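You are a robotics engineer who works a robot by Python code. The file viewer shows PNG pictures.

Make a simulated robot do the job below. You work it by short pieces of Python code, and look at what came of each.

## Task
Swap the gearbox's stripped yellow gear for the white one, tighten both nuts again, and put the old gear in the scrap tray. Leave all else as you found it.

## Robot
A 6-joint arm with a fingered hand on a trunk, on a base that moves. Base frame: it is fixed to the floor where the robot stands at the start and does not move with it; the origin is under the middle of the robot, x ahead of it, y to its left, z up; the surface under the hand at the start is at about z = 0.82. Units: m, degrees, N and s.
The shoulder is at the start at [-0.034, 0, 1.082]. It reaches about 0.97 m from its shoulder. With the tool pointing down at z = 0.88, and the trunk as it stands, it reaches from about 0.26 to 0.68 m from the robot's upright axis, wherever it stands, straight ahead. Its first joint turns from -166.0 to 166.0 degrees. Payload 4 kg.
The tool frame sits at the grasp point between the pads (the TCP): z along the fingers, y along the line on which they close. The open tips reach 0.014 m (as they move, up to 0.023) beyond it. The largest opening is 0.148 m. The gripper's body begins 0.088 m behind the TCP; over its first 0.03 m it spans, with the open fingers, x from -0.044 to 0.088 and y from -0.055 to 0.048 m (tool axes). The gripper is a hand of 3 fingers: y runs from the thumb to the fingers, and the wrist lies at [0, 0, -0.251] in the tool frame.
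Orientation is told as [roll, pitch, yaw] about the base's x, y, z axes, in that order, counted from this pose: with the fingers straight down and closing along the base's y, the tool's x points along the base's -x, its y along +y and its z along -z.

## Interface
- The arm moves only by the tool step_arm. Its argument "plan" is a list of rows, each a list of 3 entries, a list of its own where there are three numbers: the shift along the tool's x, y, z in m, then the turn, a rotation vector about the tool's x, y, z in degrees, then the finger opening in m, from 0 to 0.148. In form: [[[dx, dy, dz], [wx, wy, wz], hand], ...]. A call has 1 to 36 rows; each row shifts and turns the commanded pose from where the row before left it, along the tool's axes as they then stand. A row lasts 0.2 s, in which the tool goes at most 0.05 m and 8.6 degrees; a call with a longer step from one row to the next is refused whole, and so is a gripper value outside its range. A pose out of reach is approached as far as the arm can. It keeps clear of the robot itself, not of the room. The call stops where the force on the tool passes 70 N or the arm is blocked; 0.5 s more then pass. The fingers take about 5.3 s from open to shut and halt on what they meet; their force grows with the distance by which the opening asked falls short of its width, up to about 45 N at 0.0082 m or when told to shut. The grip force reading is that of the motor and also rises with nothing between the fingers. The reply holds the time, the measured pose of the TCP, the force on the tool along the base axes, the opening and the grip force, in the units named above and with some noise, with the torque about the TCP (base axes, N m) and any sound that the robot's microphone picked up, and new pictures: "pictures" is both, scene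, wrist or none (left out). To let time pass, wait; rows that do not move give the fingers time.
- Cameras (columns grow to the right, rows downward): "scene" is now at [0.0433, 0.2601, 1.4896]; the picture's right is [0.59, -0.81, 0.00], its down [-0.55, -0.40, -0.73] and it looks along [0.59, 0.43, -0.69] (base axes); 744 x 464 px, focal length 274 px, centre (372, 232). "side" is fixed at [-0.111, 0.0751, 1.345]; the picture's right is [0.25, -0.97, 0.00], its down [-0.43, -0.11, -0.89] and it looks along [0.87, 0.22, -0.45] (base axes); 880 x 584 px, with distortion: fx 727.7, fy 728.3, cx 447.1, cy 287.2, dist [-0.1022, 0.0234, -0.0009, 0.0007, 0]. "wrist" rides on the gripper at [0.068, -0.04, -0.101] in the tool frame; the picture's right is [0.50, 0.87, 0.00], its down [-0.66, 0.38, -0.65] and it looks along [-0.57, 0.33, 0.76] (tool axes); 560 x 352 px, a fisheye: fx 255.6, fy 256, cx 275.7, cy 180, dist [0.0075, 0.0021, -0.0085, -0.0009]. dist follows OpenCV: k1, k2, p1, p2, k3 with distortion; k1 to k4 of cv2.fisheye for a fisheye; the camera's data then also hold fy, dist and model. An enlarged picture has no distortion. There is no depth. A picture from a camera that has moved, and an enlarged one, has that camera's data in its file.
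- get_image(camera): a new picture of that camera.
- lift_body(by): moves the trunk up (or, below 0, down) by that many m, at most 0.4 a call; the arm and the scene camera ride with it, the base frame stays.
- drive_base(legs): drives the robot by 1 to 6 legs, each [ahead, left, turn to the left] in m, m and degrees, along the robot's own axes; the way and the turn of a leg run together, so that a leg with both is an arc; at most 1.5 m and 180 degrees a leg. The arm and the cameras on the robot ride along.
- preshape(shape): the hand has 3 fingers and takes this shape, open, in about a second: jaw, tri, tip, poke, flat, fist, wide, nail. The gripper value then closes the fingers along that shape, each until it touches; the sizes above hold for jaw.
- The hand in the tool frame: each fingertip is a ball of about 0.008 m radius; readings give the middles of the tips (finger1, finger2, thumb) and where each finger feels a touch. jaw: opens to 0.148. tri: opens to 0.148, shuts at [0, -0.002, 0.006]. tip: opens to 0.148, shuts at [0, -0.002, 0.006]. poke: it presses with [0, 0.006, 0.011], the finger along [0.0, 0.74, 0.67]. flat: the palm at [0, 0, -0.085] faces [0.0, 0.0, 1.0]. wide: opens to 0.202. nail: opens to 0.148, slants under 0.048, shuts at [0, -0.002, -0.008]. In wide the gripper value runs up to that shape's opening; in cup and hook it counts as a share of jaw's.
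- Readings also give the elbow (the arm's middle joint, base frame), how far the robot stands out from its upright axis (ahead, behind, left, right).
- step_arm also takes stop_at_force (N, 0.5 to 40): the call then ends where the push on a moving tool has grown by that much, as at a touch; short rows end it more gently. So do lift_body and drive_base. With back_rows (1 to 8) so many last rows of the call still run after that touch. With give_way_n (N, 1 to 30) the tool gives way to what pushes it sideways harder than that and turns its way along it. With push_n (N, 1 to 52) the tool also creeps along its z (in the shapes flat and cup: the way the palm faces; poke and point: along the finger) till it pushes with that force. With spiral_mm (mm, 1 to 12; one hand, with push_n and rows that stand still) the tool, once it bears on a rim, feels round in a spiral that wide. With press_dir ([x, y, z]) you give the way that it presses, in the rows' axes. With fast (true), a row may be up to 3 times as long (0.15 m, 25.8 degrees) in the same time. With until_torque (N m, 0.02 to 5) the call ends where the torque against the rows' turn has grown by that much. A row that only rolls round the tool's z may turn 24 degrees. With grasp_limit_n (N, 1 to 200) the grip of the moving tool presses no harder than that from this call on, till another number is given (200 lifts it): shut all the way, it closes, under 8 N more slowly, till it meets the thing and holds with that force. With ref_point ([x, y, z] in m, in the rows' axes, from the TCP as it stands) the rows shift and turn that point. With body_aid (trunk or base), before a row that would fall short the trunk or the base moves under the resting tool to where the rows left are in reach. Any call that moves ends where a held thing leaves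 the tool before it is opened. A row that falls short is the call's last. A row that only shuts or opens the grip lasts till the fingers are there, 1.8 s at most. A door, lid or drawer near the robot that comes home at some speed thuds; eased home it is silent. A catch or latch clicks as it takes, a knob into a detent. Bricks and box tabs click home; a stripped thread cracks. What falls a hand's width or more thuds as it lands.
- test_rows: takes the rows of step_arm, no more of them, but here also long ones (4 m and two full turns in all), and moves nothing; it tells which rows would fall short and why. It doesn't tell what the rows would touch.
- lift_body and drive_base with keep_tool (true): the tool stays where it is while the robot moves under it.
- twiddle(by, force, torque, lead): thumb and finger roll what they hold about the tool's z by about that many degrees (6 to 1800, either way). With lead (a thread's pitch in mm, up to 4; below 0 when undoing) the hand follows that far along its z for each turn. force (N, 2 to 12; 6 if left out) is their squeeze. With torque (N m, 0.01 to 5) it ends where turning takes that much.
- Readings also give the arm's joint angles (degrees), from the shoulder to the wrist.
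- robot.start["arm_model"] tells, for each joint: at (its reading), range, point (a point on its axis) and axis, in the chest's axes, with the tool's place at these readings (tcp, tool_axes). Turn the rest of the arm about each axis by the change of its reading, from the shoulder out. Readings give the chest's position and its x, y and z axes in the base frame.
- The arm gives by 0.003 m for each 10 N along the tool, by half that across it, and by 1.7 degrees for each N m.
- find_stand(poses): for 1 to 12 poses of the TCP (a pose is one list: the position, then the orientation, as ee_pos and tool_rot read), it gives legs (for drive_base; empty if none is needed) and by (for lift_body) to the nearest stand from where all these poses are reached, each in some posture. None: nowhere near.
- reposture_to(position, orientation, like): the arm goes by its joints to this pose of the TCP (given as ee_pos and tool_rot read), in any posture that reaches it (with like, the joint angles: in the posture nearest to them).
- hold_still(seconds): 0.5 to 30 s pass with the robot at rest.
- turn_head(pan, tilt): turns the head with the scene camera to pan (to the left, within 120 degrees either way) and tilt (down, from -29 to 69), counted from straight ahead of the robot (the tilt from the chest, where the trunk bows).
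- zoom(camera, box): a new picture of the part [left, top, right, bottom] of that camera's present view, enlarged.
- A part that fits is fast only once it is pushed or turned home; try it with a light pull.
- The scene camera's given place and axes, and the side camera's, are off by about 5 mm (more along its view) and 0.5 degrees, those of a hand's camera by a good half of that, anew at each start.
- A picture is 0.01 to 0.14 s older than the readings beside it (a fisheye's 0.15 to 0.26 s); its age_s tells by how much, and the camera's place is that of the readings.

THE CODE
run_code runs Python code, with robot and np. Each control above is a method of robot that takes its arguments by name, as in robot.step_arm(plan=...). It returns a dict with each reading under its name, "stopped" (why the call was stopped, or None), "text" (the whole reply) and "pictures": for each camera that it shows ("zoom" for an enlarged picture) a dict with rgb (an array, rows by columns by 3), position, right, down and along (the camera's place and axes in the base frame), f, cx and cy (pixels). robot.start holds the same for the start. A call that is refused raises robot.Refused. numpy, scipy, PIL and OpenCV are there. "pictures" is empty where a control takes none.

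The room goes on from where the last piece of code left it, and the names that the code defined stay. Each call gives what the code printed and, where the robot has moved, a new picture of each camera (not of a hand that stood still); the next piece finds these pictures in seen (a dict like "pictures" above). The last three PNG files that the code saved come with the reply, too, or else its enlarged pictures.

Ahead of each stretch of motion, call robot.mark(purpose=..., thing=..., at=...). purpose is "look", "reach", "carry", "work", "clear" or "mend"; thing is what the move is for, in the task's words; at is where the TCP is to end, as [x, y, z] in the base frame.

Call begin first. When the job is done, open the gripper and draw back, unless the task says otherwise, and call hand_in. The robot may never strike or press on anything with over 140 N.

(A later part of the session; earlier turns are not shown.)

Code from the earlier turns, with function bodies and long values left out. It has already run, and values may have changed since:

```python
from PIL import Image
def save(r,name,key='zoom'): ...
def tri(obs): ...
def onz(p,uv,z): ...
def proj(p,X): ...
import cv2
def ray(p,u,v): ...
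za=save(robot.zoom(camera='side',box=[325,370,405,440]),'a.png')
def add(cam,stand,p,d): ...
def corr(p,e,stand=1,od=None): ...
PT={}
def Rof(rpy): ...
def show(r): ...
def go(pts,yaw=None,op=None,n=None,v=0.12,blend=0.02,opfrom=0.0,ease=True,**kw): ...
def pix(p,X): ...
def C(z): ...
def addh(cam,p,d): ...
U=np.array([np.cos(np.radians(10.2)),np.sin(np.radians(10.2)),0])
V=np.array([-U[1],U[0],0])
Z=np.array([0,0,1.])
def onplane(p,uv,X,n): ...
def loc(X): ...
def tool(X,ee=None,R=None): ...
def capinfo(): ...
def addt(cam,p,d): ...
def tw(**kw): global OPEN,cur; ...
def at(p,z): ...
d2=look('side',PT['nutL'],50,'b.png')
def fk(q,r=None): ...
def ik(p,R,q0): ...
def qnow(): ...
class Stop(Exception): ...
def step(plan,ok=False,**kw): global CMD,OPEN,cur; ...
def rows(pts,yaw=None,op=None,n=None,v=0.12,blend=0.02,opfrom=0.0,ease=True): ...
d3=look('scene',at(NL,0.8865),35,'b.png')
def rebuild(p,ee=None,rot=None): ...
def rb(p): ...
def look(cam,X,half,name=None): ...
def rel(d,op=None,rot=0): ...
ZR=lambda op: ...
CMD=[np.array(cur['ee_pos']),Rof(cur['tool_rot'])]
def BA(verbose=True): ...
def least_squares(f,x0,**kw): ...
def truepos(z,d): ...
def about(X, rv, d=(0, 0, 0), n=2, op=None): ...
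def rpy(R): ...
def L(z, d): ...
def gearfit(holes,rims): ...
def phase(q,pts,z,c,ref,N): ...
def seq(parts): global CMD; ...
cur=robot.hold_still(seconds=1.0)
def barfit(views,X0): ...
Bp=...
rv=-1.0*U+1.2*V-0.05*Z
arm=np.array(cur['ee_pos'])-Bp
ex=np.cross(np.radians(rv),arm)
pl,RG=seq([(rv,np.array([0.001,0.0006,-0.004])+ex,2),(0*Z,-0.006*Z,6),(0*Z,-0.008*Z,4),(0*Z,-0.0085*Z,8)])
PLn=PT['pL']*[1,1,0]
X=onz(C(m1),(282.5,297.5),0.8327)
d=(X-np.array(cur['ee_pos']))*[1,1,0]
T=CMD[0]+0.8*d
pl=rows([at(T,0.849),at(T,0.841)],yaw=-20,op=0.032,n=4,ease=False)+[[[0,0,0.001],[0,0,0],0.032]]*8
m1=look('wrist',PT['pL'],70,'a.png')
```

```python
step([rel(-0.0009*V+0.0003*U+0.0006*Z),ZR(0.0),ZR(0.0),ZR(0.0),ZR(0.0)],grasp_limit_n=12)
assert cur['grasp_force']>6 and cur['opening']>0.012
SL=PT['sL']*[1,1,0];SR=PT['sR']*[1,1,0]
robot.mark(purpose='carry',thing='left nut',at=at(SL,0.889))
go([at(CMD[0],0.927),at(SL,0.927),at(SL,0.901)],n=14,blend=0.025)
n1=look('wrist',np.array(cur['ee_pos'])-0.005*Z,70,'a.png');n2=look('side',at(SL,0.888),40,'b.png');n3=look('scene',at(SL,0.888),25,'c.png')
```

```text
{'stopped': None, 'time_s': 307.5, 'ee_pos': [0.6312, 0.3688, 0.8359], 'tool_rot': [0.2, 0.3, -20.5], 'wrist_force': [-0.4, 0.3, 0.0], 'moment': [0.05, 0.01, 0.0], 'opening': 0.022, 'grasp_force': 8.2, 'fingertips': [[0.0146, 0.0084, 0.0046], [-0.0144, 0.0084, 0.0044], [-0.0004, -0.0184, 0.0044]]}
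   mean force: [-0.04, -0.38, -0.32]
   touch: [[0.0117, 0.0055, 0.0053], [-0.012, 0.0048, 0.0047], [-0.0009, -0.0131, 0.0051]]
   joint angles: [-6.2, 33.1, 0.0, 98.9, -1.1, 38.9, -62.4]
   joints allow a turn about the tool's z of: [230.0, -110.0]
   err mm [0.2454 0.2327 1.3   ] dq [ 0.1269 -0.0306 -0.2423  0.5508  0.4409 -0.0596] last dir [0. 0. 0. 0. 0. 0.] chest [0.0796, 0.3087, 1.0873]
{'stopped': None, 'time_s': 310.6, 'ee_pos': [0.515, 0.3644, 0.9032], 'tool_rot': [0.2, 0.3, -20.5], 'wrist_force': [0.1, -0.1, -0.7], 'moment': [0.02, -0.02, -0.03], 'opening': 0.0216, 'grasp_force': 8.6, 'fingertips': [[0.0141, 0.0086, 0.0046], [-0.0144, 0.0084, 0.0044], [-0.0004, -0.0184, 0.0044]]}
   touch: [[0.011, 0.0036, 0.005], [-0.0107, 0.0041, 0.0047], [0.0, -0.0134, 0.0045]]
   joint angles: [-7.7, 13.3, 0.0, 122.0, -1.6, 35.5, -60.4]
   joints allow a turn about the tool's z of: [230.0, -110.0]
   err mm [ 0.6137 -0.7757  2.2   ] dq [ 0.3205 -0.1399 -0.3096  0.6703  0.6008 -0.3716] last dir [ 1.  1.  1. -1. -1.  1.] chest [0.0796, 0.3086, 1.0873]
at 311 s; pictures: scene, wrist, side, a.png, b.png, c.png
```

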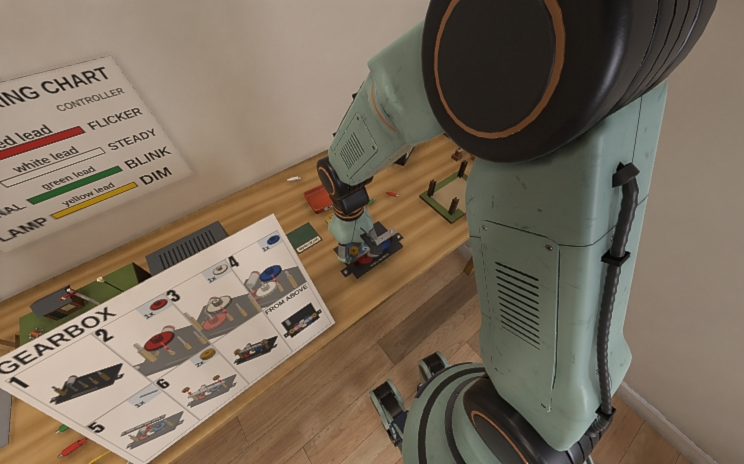

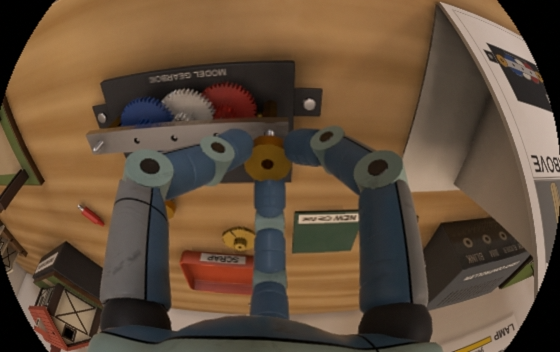

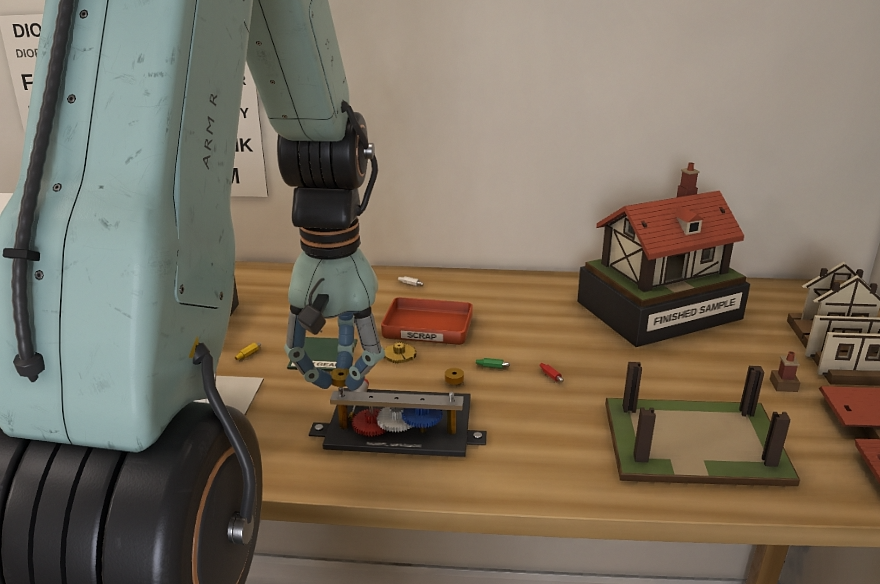

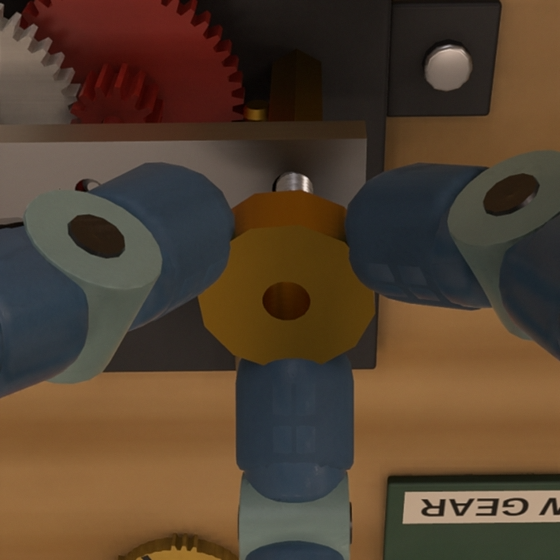

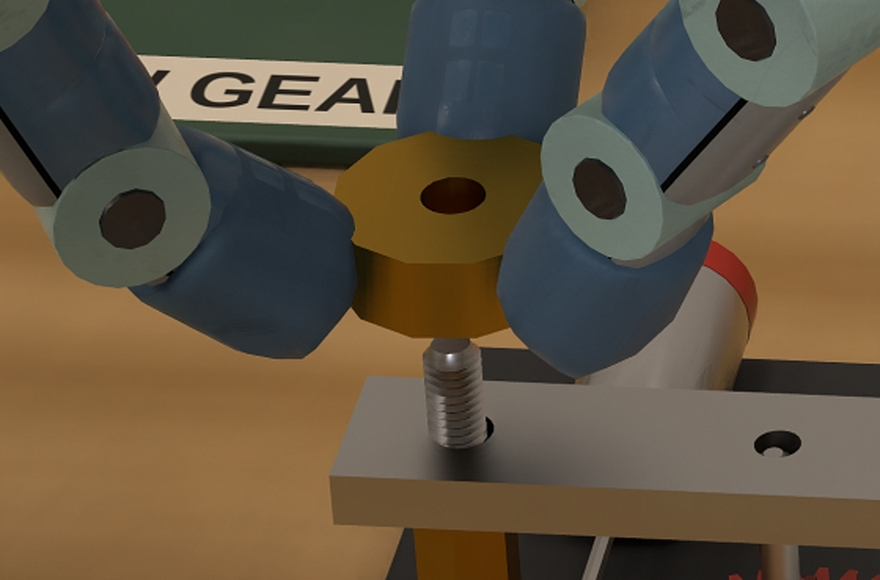

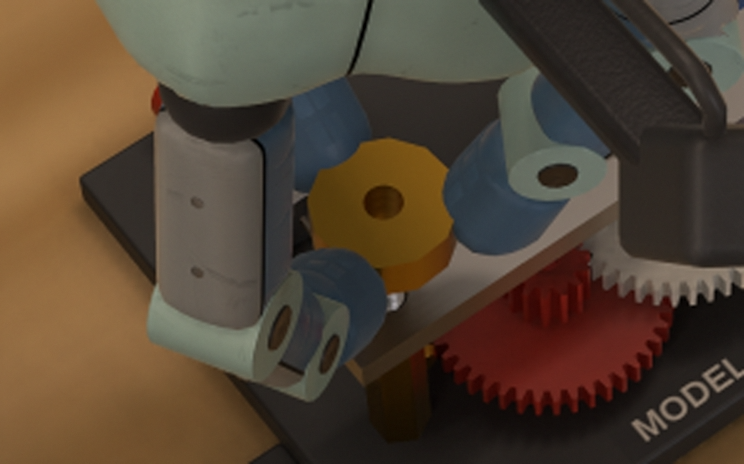

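```python
hw,hs,hc=(L(n1,{'bL':(447.5,68)}),(286,300.5)),(C(n2),(452.5,195.5)),(C(n3),(383.5,201.5))
print(tri([hs,hc]),tri([hw,hs,hc]),'ref',tri([(C(d2),(446.5,269)),(C(d3),(379.5,237.5))]))
X=tri([hw,hs,hc])[0];d=(PT['nutL']-X)*[1,1,0];print(d)
assert np.linalg.norm(d)<0.002
drop=X[2]-0.8866;print(drop)
pl,RG=seq([(0*Z,d-0.003*Z,2),(0*Z,-(drop-0.003+0.0025)*Z,11)])
step(pl,stop_at_force=2.5,ok=True);CMD[1]=RG
n1=look('wrist',np.array(cur['ee_pos'])-0.005*Z,70,'a.png');n2=look('side',PT['nutL'],50,'b.png')
```

```text
wrist shift [-0.5705  0.6624 -0.0881] res 0.0074998477893187115
(array([0.515 , 0.3637, 0.8995]), [0.1, 0.1]) (array([0.5153, 0.364 , 0.8996]), [0.6, 0.3, 0.4]) ref (array([0.5145, 0.3651, 0.8866]), [0.1, 0.1])
[-0.0008  0.0012 -0.    ]
0.012969063621787513
{'stopped': "stopped in row 13: the force on the tool changed by as much as was asked; the commanded pose now lies on the row's line, as far along as the tool got", 'time_s': 313.7, 'ee_pos': [0.5142, 0.3653, 0.8892], 'tool_rot': [0.2, 0.3, -20.5], 'wrist_force': [0.1, -0.4, -0.9], 'moment': [0.03, 0.02, 0.0], 'opening': 0.0215, 'grasp_force': 8.1, 'fingertips': [[0.0151, 0.0085, 0.0061], [-0.015, 0.0081, 0.0061], [-0.0004, -0.0184, 0.0044]]}
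   touch: [[0.0104, 0.0038, 0.0068], [-0.0109, 0.0043, 0.0061], [-0.0002, -0.013, 0.0048]]
   joint angles: [-7.9, 14.9, 0.0, 122.5, -1.8, 33.5, -60.1]
   joints allow a turn about the tool's z of: [230.0, -110.0]
   stopped in row 13: the force on the tool changed by as much as was asked; the commanded pose now lies on the row's line, as far along as the tool got
at 314 s; pictures: scene, wrist, side, a.png, b.png
```

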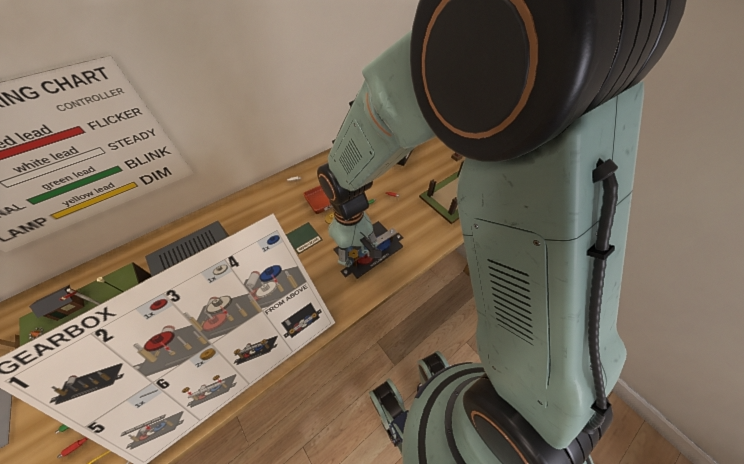

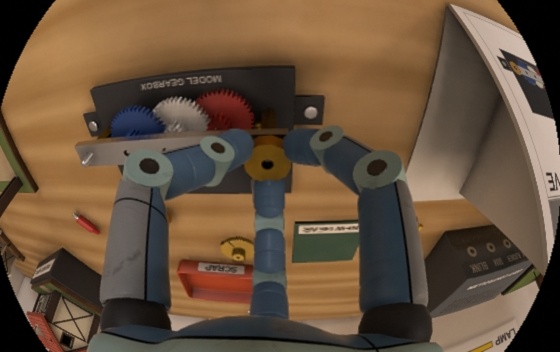

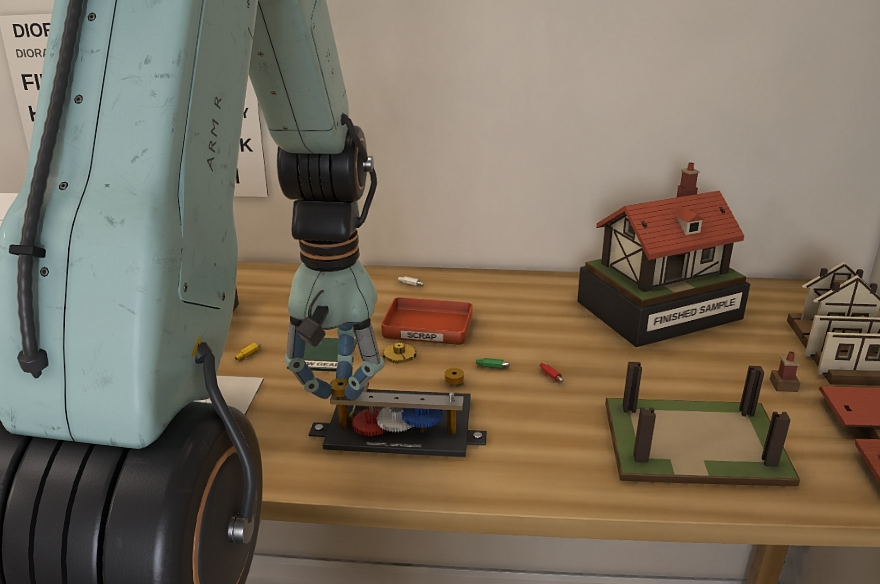

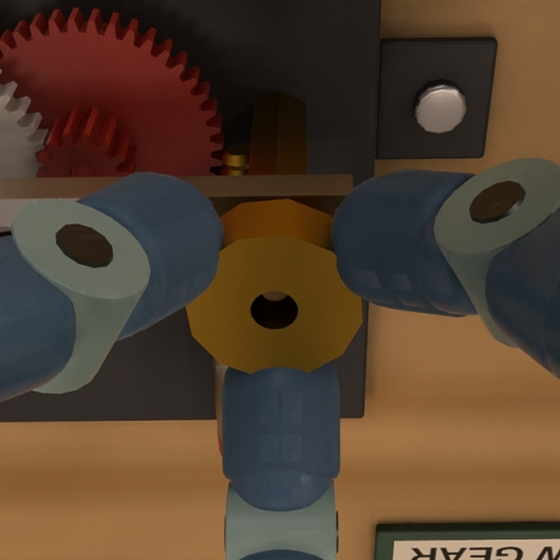

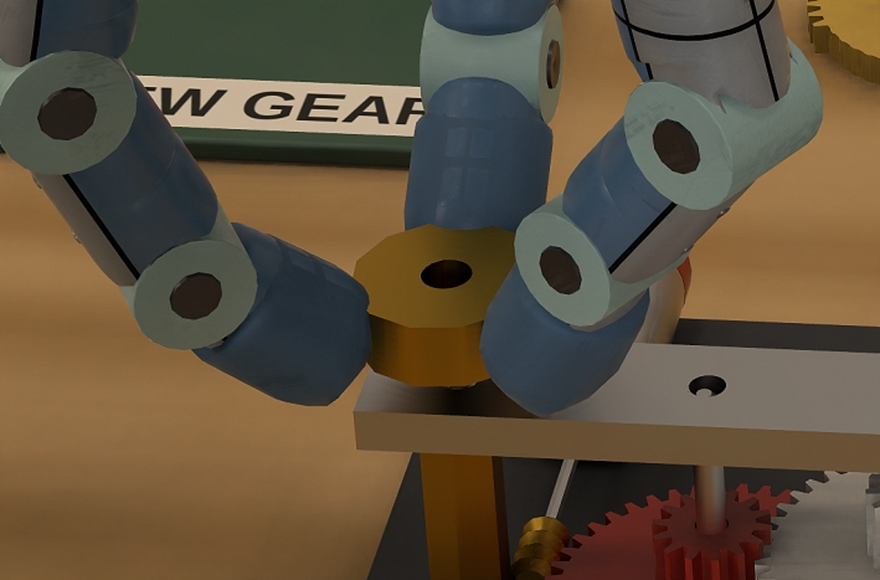

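```python
robot.mark(purpose='work',thing='left nut',at=at(SL,0.8865))
tw(by=1260,lead=0.85,force=10,torque=0.15)
CMD=[np.array(cur['ee_pos']),Rof(cur['tool_rot'])]
n1=look('wrist',np.array(cur['ee_pos'])-0.005*Z,70,'a.png');n2=look('side',PT['nutL'],50,'b.png');n3=look('scene',PT['nutL'],25,'c.png')
```

```text
{'stopped': 'the twist at the wrist rose to the torque asked for', 'time_s': 386.2, 'ee_pos': [0.5158, 0.3651, 0.8868], 'tool_rot': [-0.8, 0.5, -96.6], 'wrist_force': [0.5, 0.1, -0.1], 'moment': [0.03, 0.01, 0.02], 'opening': 0.0516, 'grasp_force': 0.1, 'fingertips': [[0.0279, 0.017, 0.0067], [-0.0294, 0.0183, 0.006], [-0.0006, -0.034, 0.0065]]}
   mean force: [0.72, -0.12, -0.11]
   joint angles: [-7.6, 15.6, 0.0, 121.9, -1.1, 33.8, 15.2]
   fingers rolled: 1208.0
   strokes: 9
   stopped: the twist at the wrist rose to the torque asked for
at 386 s; pictures: scene, wrist, side, a.png, b.png, c.png
```

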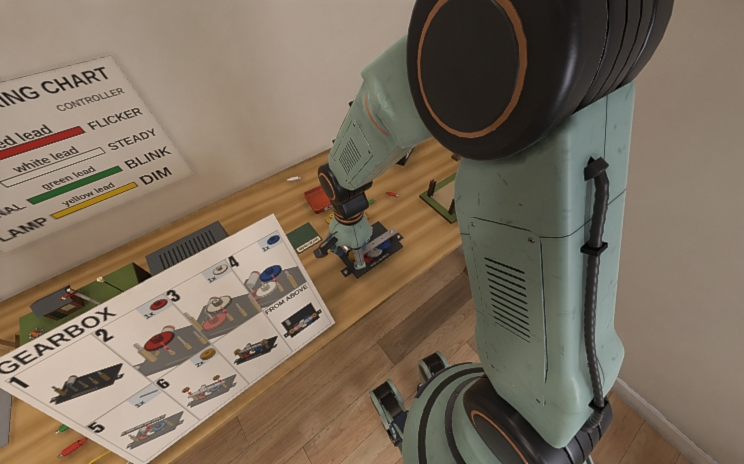

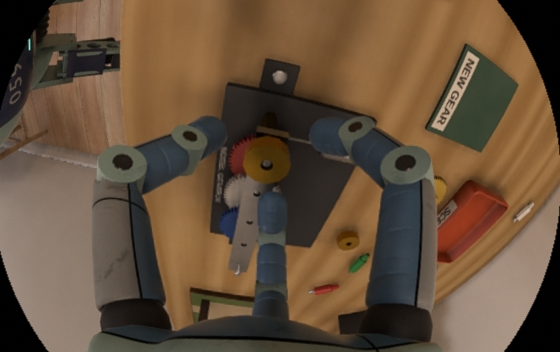

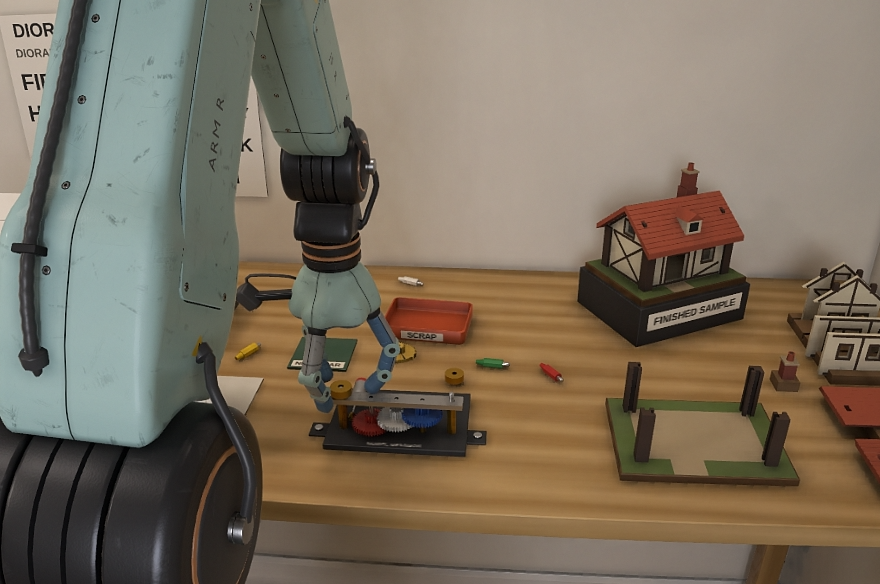

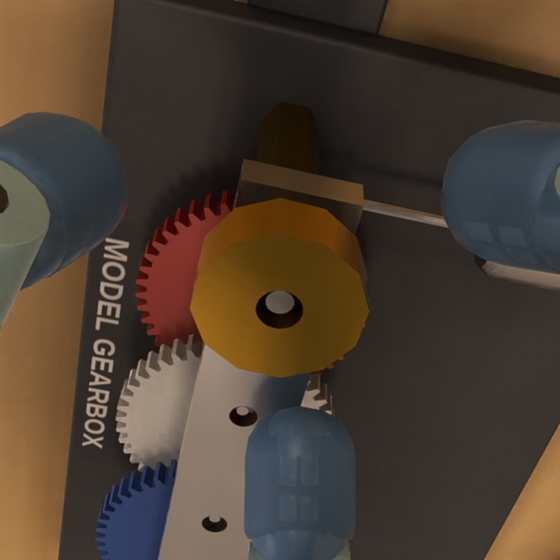

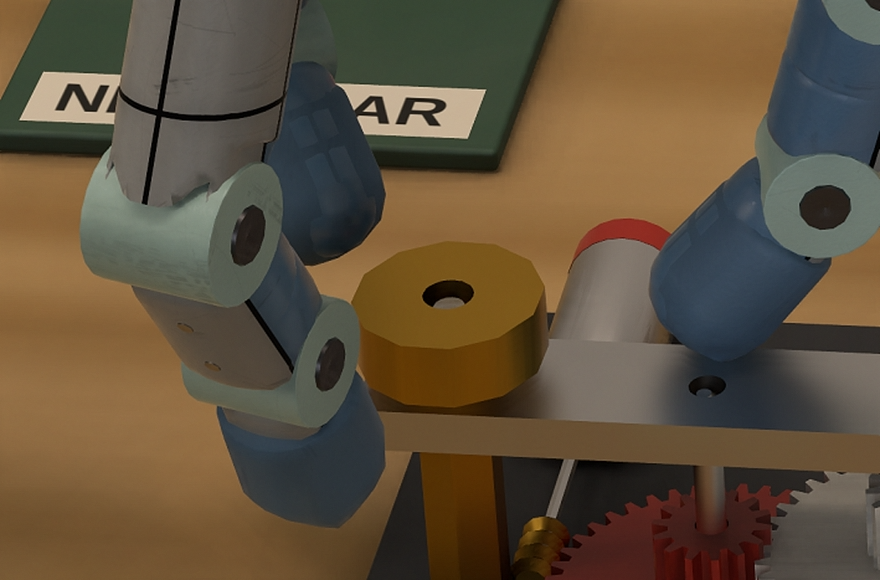

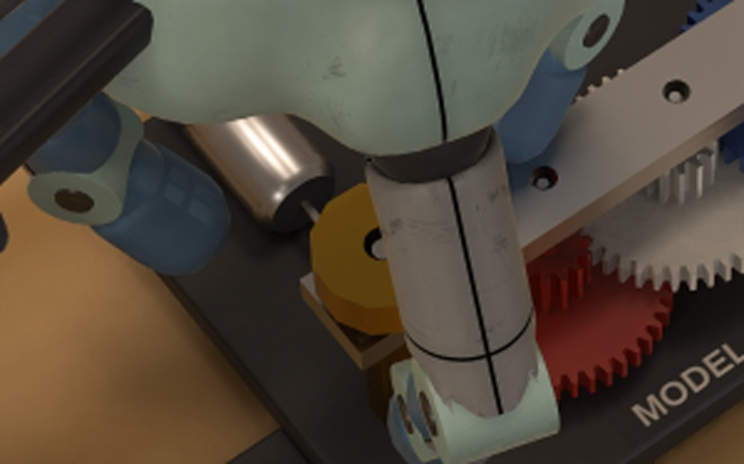

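```python
def holec(img,c,rx=30,ry=19):
    a=img.astype(float);x0,y0=int(c[0]-rx),int(c[1]-ry);s=a[y0:y0+2*ry+1,x0:x0+2*rx+1]
    g=cv2.resize(s[...,0]-s[...,2],None,fx=8,fy=8,interpolation=cv2.INTER_CUBIC)
    bg=np.median(np.r_[g[0],g[-1],g[:,0],g[:,-1]]);lo=np.percentile(g,10)
    m=(g<(bg+lo)/2).astype(np.uint8);cs,_=cv2.findContours(m,cv2.RETR_EXTERNAL,cv2.CHAIN_APPROX_NONE);cn=max(cs,key=cv2.contourArea)
    (ex,ey),(w,h),an=cv2.fitEllipse(cn);return np.round([x0+(ex-3.5)/8,y0+(ey-3.5)/8,w/8,h/8,y0+(cn[:,0,1].min()-3.5)/8,y0+(cn[:,0,1].max()-3.5)/8],2)
zn=robot.zoom(camera='side',box=[325,370,405,440])['pictures']['zoom']
print(holec(za['rgb'],(241,133)),holec(zn['rgb'],(241,133)))
im=np.hstack([za['rgb'][70:300,130:360],zn['rgb'][70:300,130:360]]);Image.fromarray(cv2.resize(im,None,fx=2.5,fy=2.5,interpolation=cv2.INTER_CUBIC)).save('a.png')
```

```text
[241.13 133.67  26.61  49.47 120.31 147.44] [241.21 134.5   26.83  49.21 120.81 148.06]
at 386 s; pictures: a.png
```

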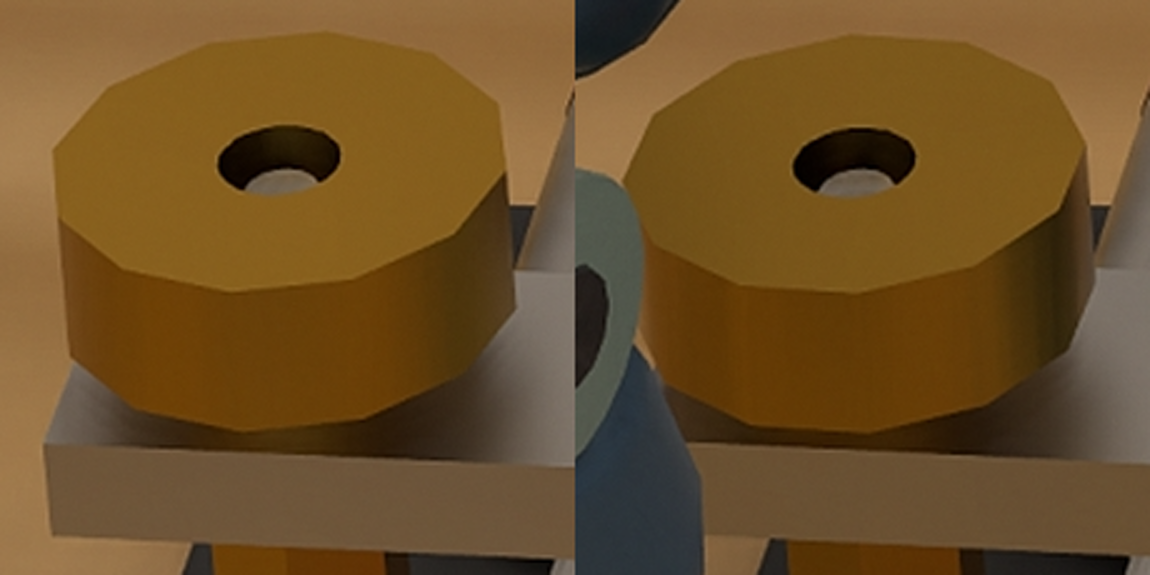

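```python
X=onz(C(n1),(279.5,309.5),0.8832);d=(X-np.array(cur['ee_pos']))*[1,1,0];print(X,d)
yw=cur['tool_rot'][2]
pl=rows([CMD[0]+d],yaw=yw,op=0.032,n=2)+[ZR(0.0)]*5
step(pl,grasp_limit_n=16)
assert cur['grasp_force']>6
step([[[0,0,0],[0,0,3],0.0]]*16+[ZR(0.0)]*3,until_torque=0.28,ok=True)
zn2=robot.zoom(camera='side',box=[325,370,405,440])['pictures']['zoom'];Image.fromarray(zn2['rgb']).save('b.png')
n1b=look('wrist',np.array(cur['ee_pos'])-0.005*Z,70,'a.png')
```

```text
[0.5156 0.3627 0.8832] [-0.0002 -0.0024 -0.    ]
{'stopped': None, 'time_s': 388.9, 'ee_pos': [0.5159, 0.3629, 0.8863], 'tool_rot': [0.0, 0.1, -96.5], 'wrist_force': [-0.5, -0.4, 0.1], 'moment': [0.03, 0.03, 0.01], 'opening': 0.0251, 'grasp_force': 15.4, 'fingertips': [[0.0146, 0.0083, 0.0038], [-0.0139, 0.0074, 0.0041], [0.0001, -0.0183, 0.0049]]}
   mean force: [-0.41, -0.28, 0.2]
   touch: [[0.0109, 0.0051, 0.0043], [-0.0104, 0.0054, 0.0036], [0.0009, -0.0125, 0.0053]]
   joint angles: [-7.7, 15.2, 0.0, 122.6, -2.0, 32.8, 16.0]
   joints allow a turn about the tool's z of: [150.0, -190.0]
   err mm [ 0.3411  0.2165 -0.5   ] dq [ 0.0385  0.089  -0.0371  0.1855 -0.0805 -0.2927] last dir [0. 0. 0. 0. 0. 0.] chest [0.0796, 0.3086, 1.0873]
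{'stopped': 'stopped in row 15: the torque grew by the amount asked; the commanded pose is now the measured one', 'time_s': 394.2, 'ee_pos': [0.5163, 0.3668, 0.8857], 'tool_rot': [-0.1, -0.3, -138.2], 'wrist_force': [-1.0, 2.3, 0.1], 'moment': [0.0, 0.01, 0.32], 'opening': 0.0241, 'grasp_force': 16.2, 'fingertips': [[0.0141, 0.0074, 0.0035], [-0.0169, 0.0081, 0.0046], [0.0002, -0.0152, 0.0037]]}
   touch: [[0.0086, 0.0063, 0.0037], [-0.0128, 0.0045, 0.0052], [-0.0004, -0.0107, 0.0042]]
   joint angles: [-8.2, 15.4, 0.0, 122.3, -2.6, 33.3, 58.6]
   joints allow a turn about the tool's z of: [110.0, -230.0]
   stopped in row 15: the torque grew by the amount asked; the commanded pose is now the measured one
at 394 s; pictures: scene, wrist, side, b.png, a.png
```

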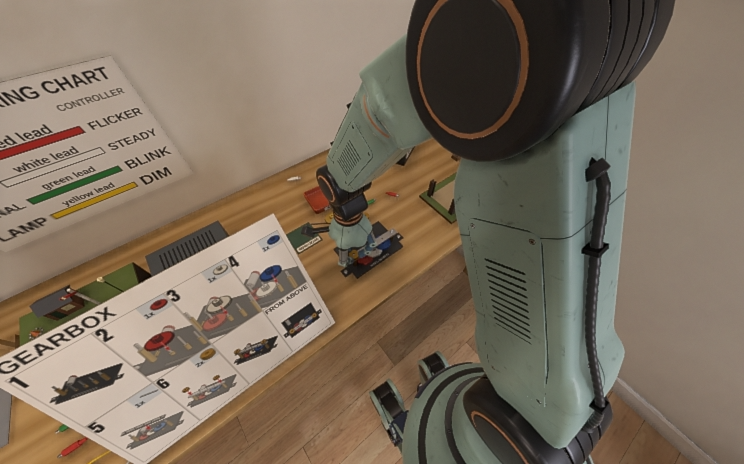

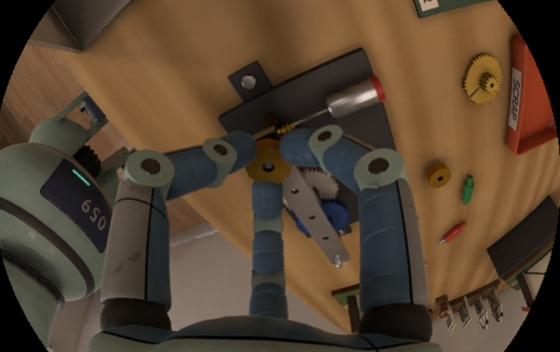

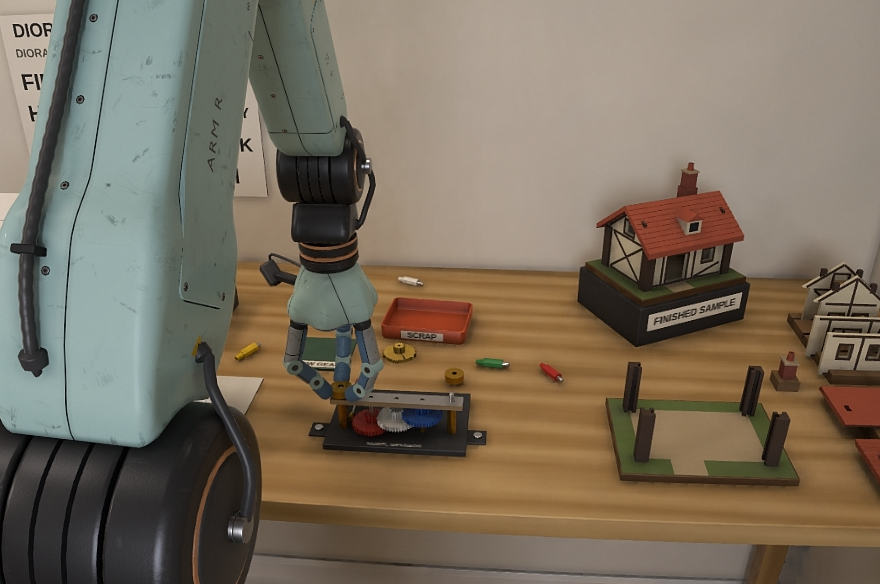

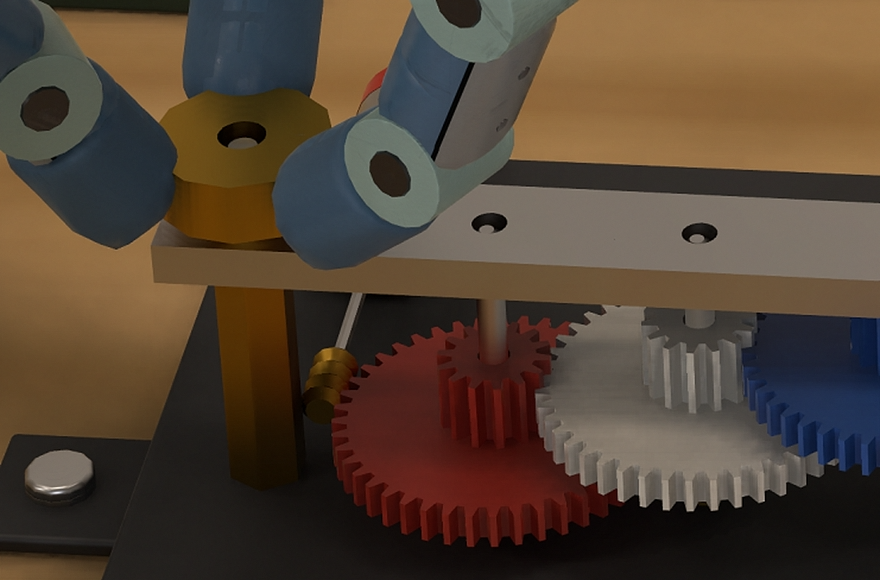

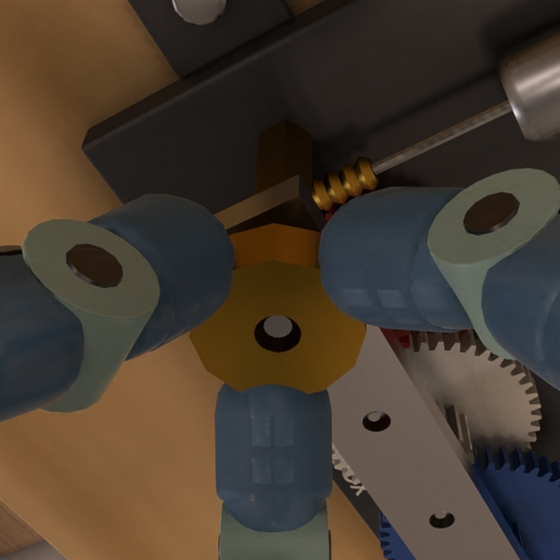

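```python
print(holec(zn2['rgb'],(241,133)))
robot.mark(purpose='clear',thing='left nut',at=at(CMD[0],0.91))
step([ZR(0.036),ZR(0.036)])
assert cur['grasp_force']<1
PRn=PT['pR']*[1,1,0]
robot.mark(purpose='reach',thing='right nut',at=at(PRn,0.836))
go([at(CMD[0],0.925),at(PRn,0.905),at(PRn,0.856)],yaw=-140,n=12,blend=0.025)
m1=look('wrist',PT['pR'],70,'a.png');zn3=robot.zoom(camera='side',box=[325,370,405,440])['pictures']['zoom'];Image.fromarray(zn3['rgb']).save('b.png');print(holec(zn3['rgb'],(241,133)))
```

```text
[241.64 134.5   26.61  49.47 120.94 147.94]
{'stopped': None, 'time_s': 395.7, 'ee_pos': [0.5161, 0.365, 0.8869], 'tool_rot': [-0.1, -0.3, -138.7], 'wrist_force': [0.2, -0.3, 0.1], 'moment': [0.0, 0.02, -0.03], 'opening': 0.0361, 'grasp_force': 0.0, 'fingertips': [[0.0217, 0.0124, 0.0057], [-0.0222, 0.0128, 0.0044], [0.0003, -0.0248, 0.0058]]}
   mean force: [-0.1, 0.79, -0.12]
   joint angles: [-8.1, 15.4, 0.0, 122.3, -2.6, 33.3, 59.0]
   joints allow a turn about the tool's z of: [110.0, -230.0]
   err mm [-0.2 -1.8  1.2] dq [ 0.2499 -0.202   0.0553  0.0858  0.1396  0.178 ] last dir [0. 0. 0. 0. 0. 0.] chest [0.0796, 0.3086, 1.0873]
{'stopped': None, 'time_s': 398.4, 'ee_pos': [0.6483, 0.264, 0.8568], 'tool_rot': [-0.2, -0.1, -140.1], 'wrist_force': [0.2, 0.0, 0.2], 'moment': [0.0, 0.04, 0.02], 'opening': 0.0367, 'grasp_force': 0.0, 'fingertips': [[0.0217, 0.0124, 0.0057], [-0.0222, 0.0128, 0.0044], [-0.0001, -0.0252, 0.006]]}
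   joint angles: [5.1, 32.6, 0.0, 95.3, 1.2, 43.0, 44.4]
   joints allow a turn about the tool's z of: [120.0, -210.0]
   err mm [ 0.6151 -3.5872  0.8   ] dq [ 0.4169  0.1363 -0.4439  0.1937  0.5271 -0.4488] last dir [-1.  1.  1.  1. -1.  1.] chest [0.0797, 0.3086, 1.0873]
[241.21 133.8   26.71  49.26 120.19 147.44]
at 398 s; pictures: scene, wrist, side, a.png, b.png
```

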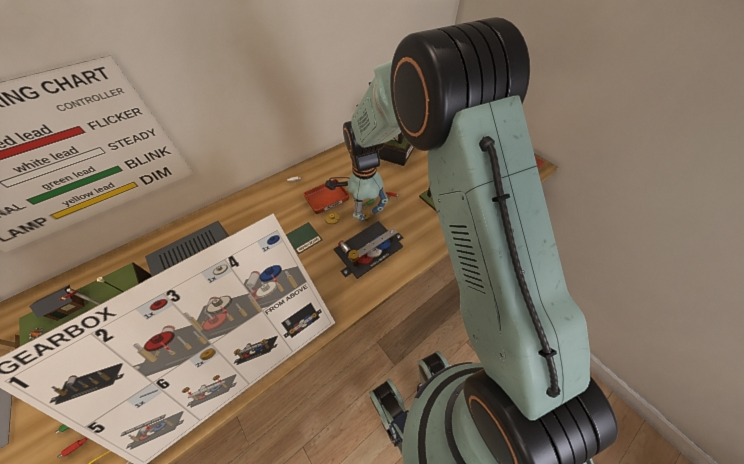

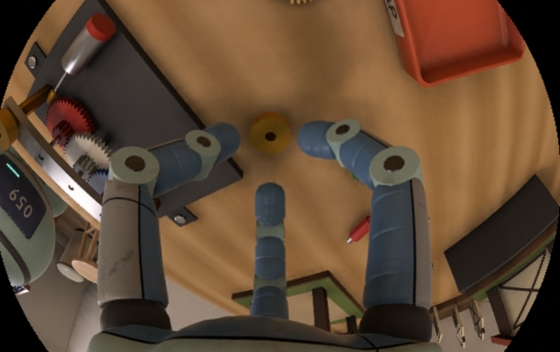

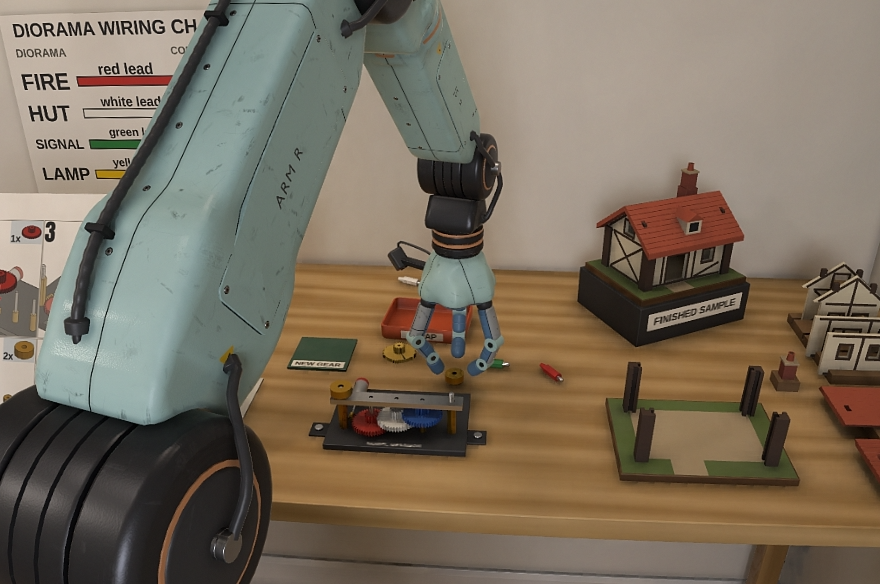

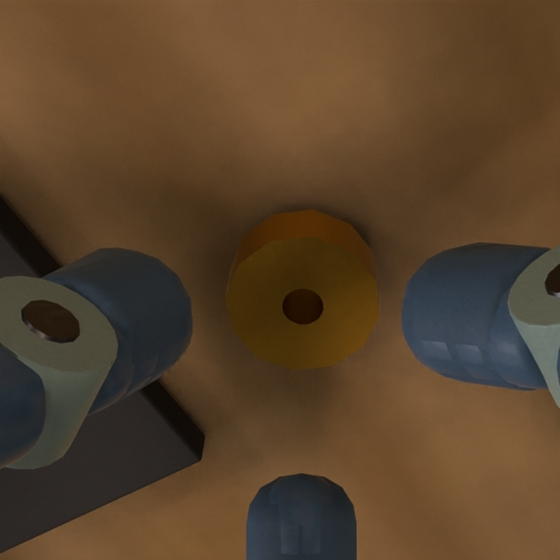

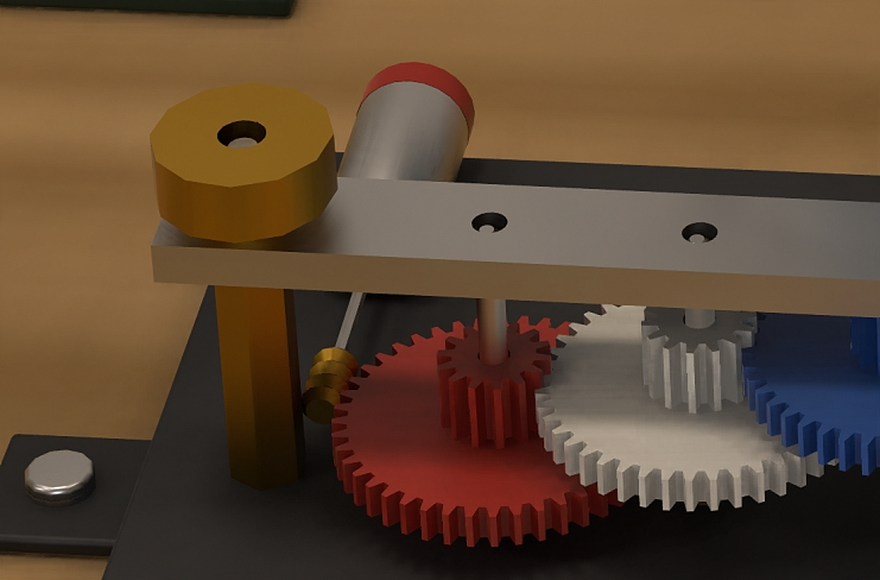

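```python
def reg(a,b,box):
    x0,y0,x1,y1=box;A=cv2.cvtColor(a[y0:y1,x0:x1],cv2.COLOR_RGB2GRAY).astype(np.float32);B=cv2.cvtColor(b[y0:y1,x0:x1],cv2.COLOR_RGB2GRAY).astype(np.float32)
    return cv2.findTransformECC(A,B,np.eye(2,3,dtype=np.float32),cv2.MOTION_TRANSLATION)[1][:,2]
for z in (zn,zn2,zn3): print(reg(za['rgb'],z['rgb'],(0,400,220,575)),holec(z['rgb'],(241,133))[:2]-holec(za['rgb'],(241,133))[:2])
X=onz(C(m1),(302.5,306),0.8327);d=(X-np.array(cur['ee_pos']))*[1,1,0];print(X,d)
T=CMD[0]+0.9*d
pl=rows([at(T,0.850),at(T,0.839)],yaw=-140,op=0.033,n=4,ease=False)+[[[0,0,0.001],[0,0,0],0.033]]*8
step(pl,stop_at_force=1.5,ok=True)
CMD[1]=Rof([0,0,-140])
m1=look('wrist',PT['pR'],70,'a.png');m2=look('side',PT['pR'],45,'b.png')
```

```text
[-0.1654 -0.1321] [0.08 0.83]
[-0.0664 -0.2856] [0.51 0.83]
[ 0.006  -0.2358] [0.08 0.13]
[0.6498 0.2669 0.8327] [ 0.0015  0.0029 -0.    ]
{'stopped': "stopped in row 10: the force on the tool changed by as much as was asked; the commanded pose now lies on the row's line, as far along as the tool got", 'time_s': 400.9, 'ee_pos': [0.648, 0.2666, 0.8355], 'tool_rot': [-0.1, -0.1, -140.1], 'wrist_force': [0.1, 0.0, 0.4], 'moment': [0.0, 0.02, 0.01], 'opening': 0.0321, 'grasp_force': 0.1, 'fingertips': [[0.0208, 0.0117, 0.0063], [-0.0211, 0.0118, 0.006], [0.0003, -0.025, 0.0057]]}
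   joint angles: [4.7, 34.8, 0.0, 95.4, 1.2, 40.7, 44.8]
   joints allow a turn about the tool's z of: [120.0, -210.0]
   stopped in row 10: the force on the tool changed by as much as was asked; the commanded pose now lies on the row's line, as far along as the tool got
at 401 s; pictures: scene, wrist, side, a.png, b.png
```

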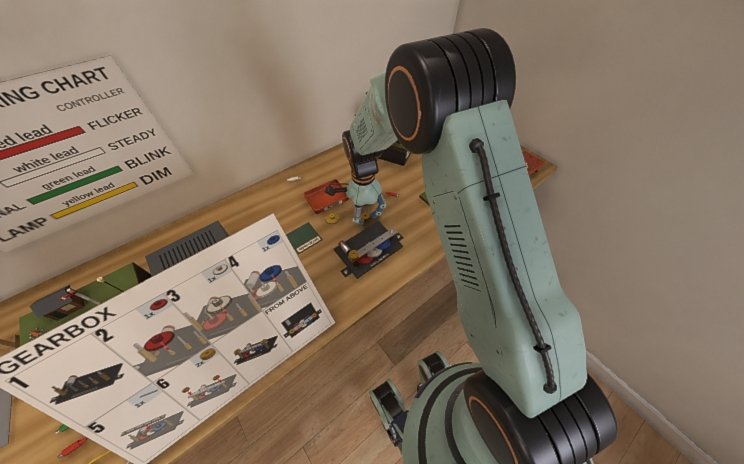

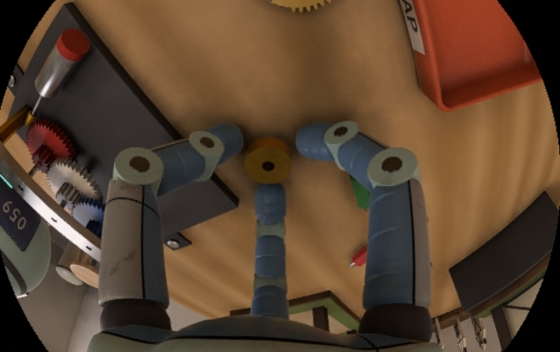

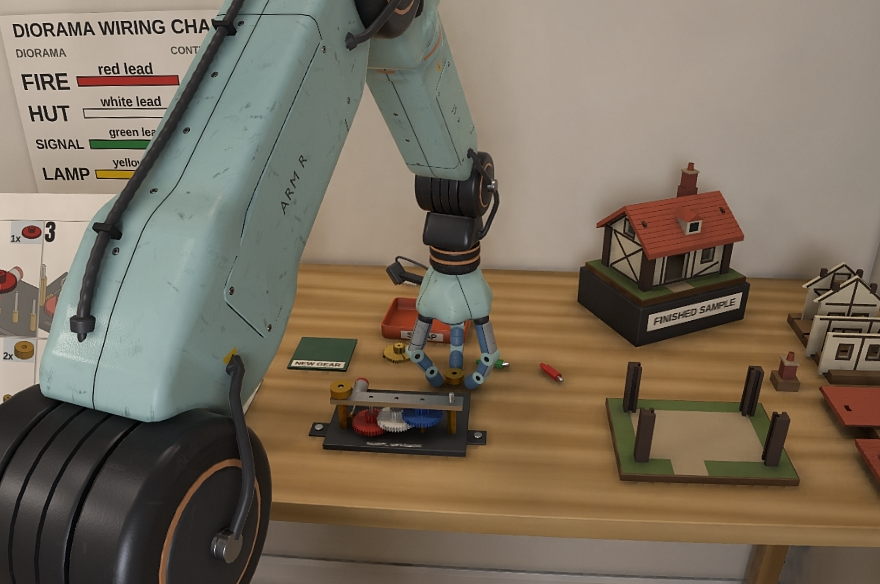

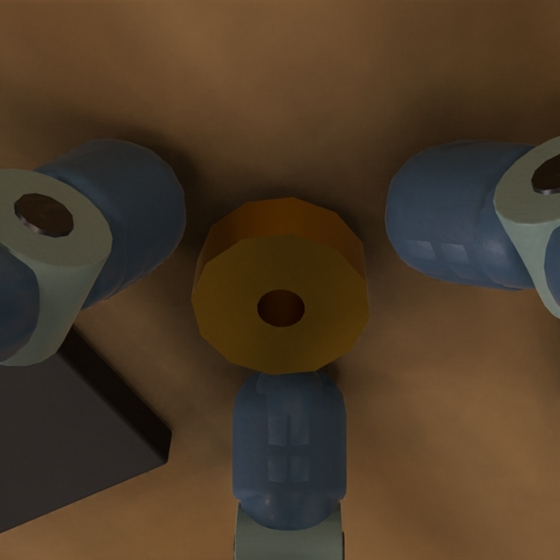

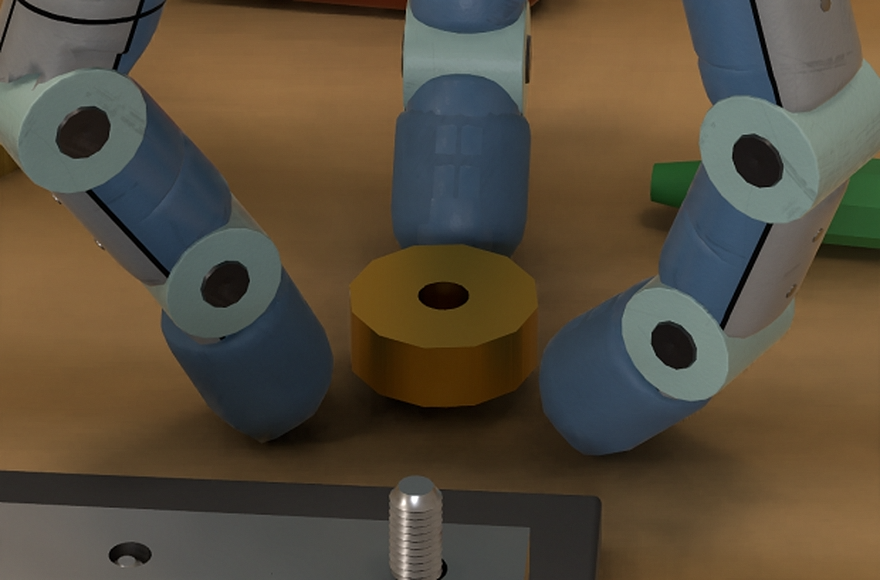

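```python
X=onz(C(m1),(281,308),0.8327);d=(X-np.array(cur['ee_pos']))*[1,1,0];print(d)
step([rel(0.6*d+0.0003*Z),ZR(0.0),ZR(0.0),ZR(0.0),ZR(0.0)],grasp_limit_n=12)
assert cur['grasp_force']>6 and cur['opening']>0.012
robot.mark(purpose='carry',thing='right nut',at=at(SR,0.889))
go([at(CMD[0],0.927),at(SR,0.927),at(SR,0.902)],n=14,blend=0.025)
n1=look('wrist',np.array(cur['ee_pos'])-0.012*Z,80,'a.png');n2=look('side',at(SR,0.888),40,'b.png');n3=look('scene',at(SR,0.888),25,'c.png')
```

```text
[-0.001  -0.0017 -0.    ]
{'stopped': None, 'time_s': 402.6, 'ee_pos': [0.6467, 0.2668, 0.8343], 'tool_rot': [-0.2, 0.0, -140.1], 'wrist_force': [1.3, 0.4, 0.5], 'moment': [0.03, -0.03, 0.0], 'opening': 0.0193, 'grasp_force': 12.2, 'fingertips': [[0.0157, 0.0084, 0.005], [-0.0153, 0.0087, 0.006], [-0.0008, -0.0157, 0.0066]]}
   mean force: [-0.18, 0.23, 0.14]
   touch: [[0.0104, 0.007, 0.0044], [-0.011, 0.007, 0.0052], [-0.0006, -0.0112, 0.006]]
   joint angles: [4.7, 34.7, 0.0, 95.6, 1.2, 40.6, 44.7]
   joints allow a turn about the tool's z of: [120.0, -210.0]
   err mm [-0.6981  1.2482 -1.5   ] dq [-0.063   0.1372  0.0456  0.2061 -0.0413  0.0022] last dir [0. 0. 0. 0. 0. 0.] chest [0.0796, 0.3086, 1.0873]
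{'stopped': None, 'time_s': 405.9, 'ee_pos': [0.5362, 0.244, 0.902], 'tool_rot': [-0.2, 0.0, -140.1], 'wrist_force': [0.3, -0.4, -1.1], 'moment': [0.0, 0.03, 0.01], 'opening': 0.0192, 'grasp_force': 12.0, 'fingertips': [[0.0149, 0.0089, 0.0051], [-0.0153, 0.0087, 0.006], [-0.0008, -0.0161, 0.0043]]}
   touch: [[0.0101, 0.008, 0.0053], [-0.0113, 0.0054, 0.0061], [-0.0008, -0.0111, 0.006]]
   joint angles: [9.1, 15.8, 0.0, 117.7, 2.4, 37.5, 39.4]
   joints allow a turn about the tool's z of: [130.0, -210.0]
   err mm [-0.6  1.1  0. ] dq [-0.0576 -0.0126  0.0204  0.1934  0.1456  0.0027] last dir [-1.  1.  1.  1. -1. -1.] chest [0.0796, 0.3086, 1.0873]
at 406 s; pictures: scene, wrist, side, a.png, b.png, c.png
```

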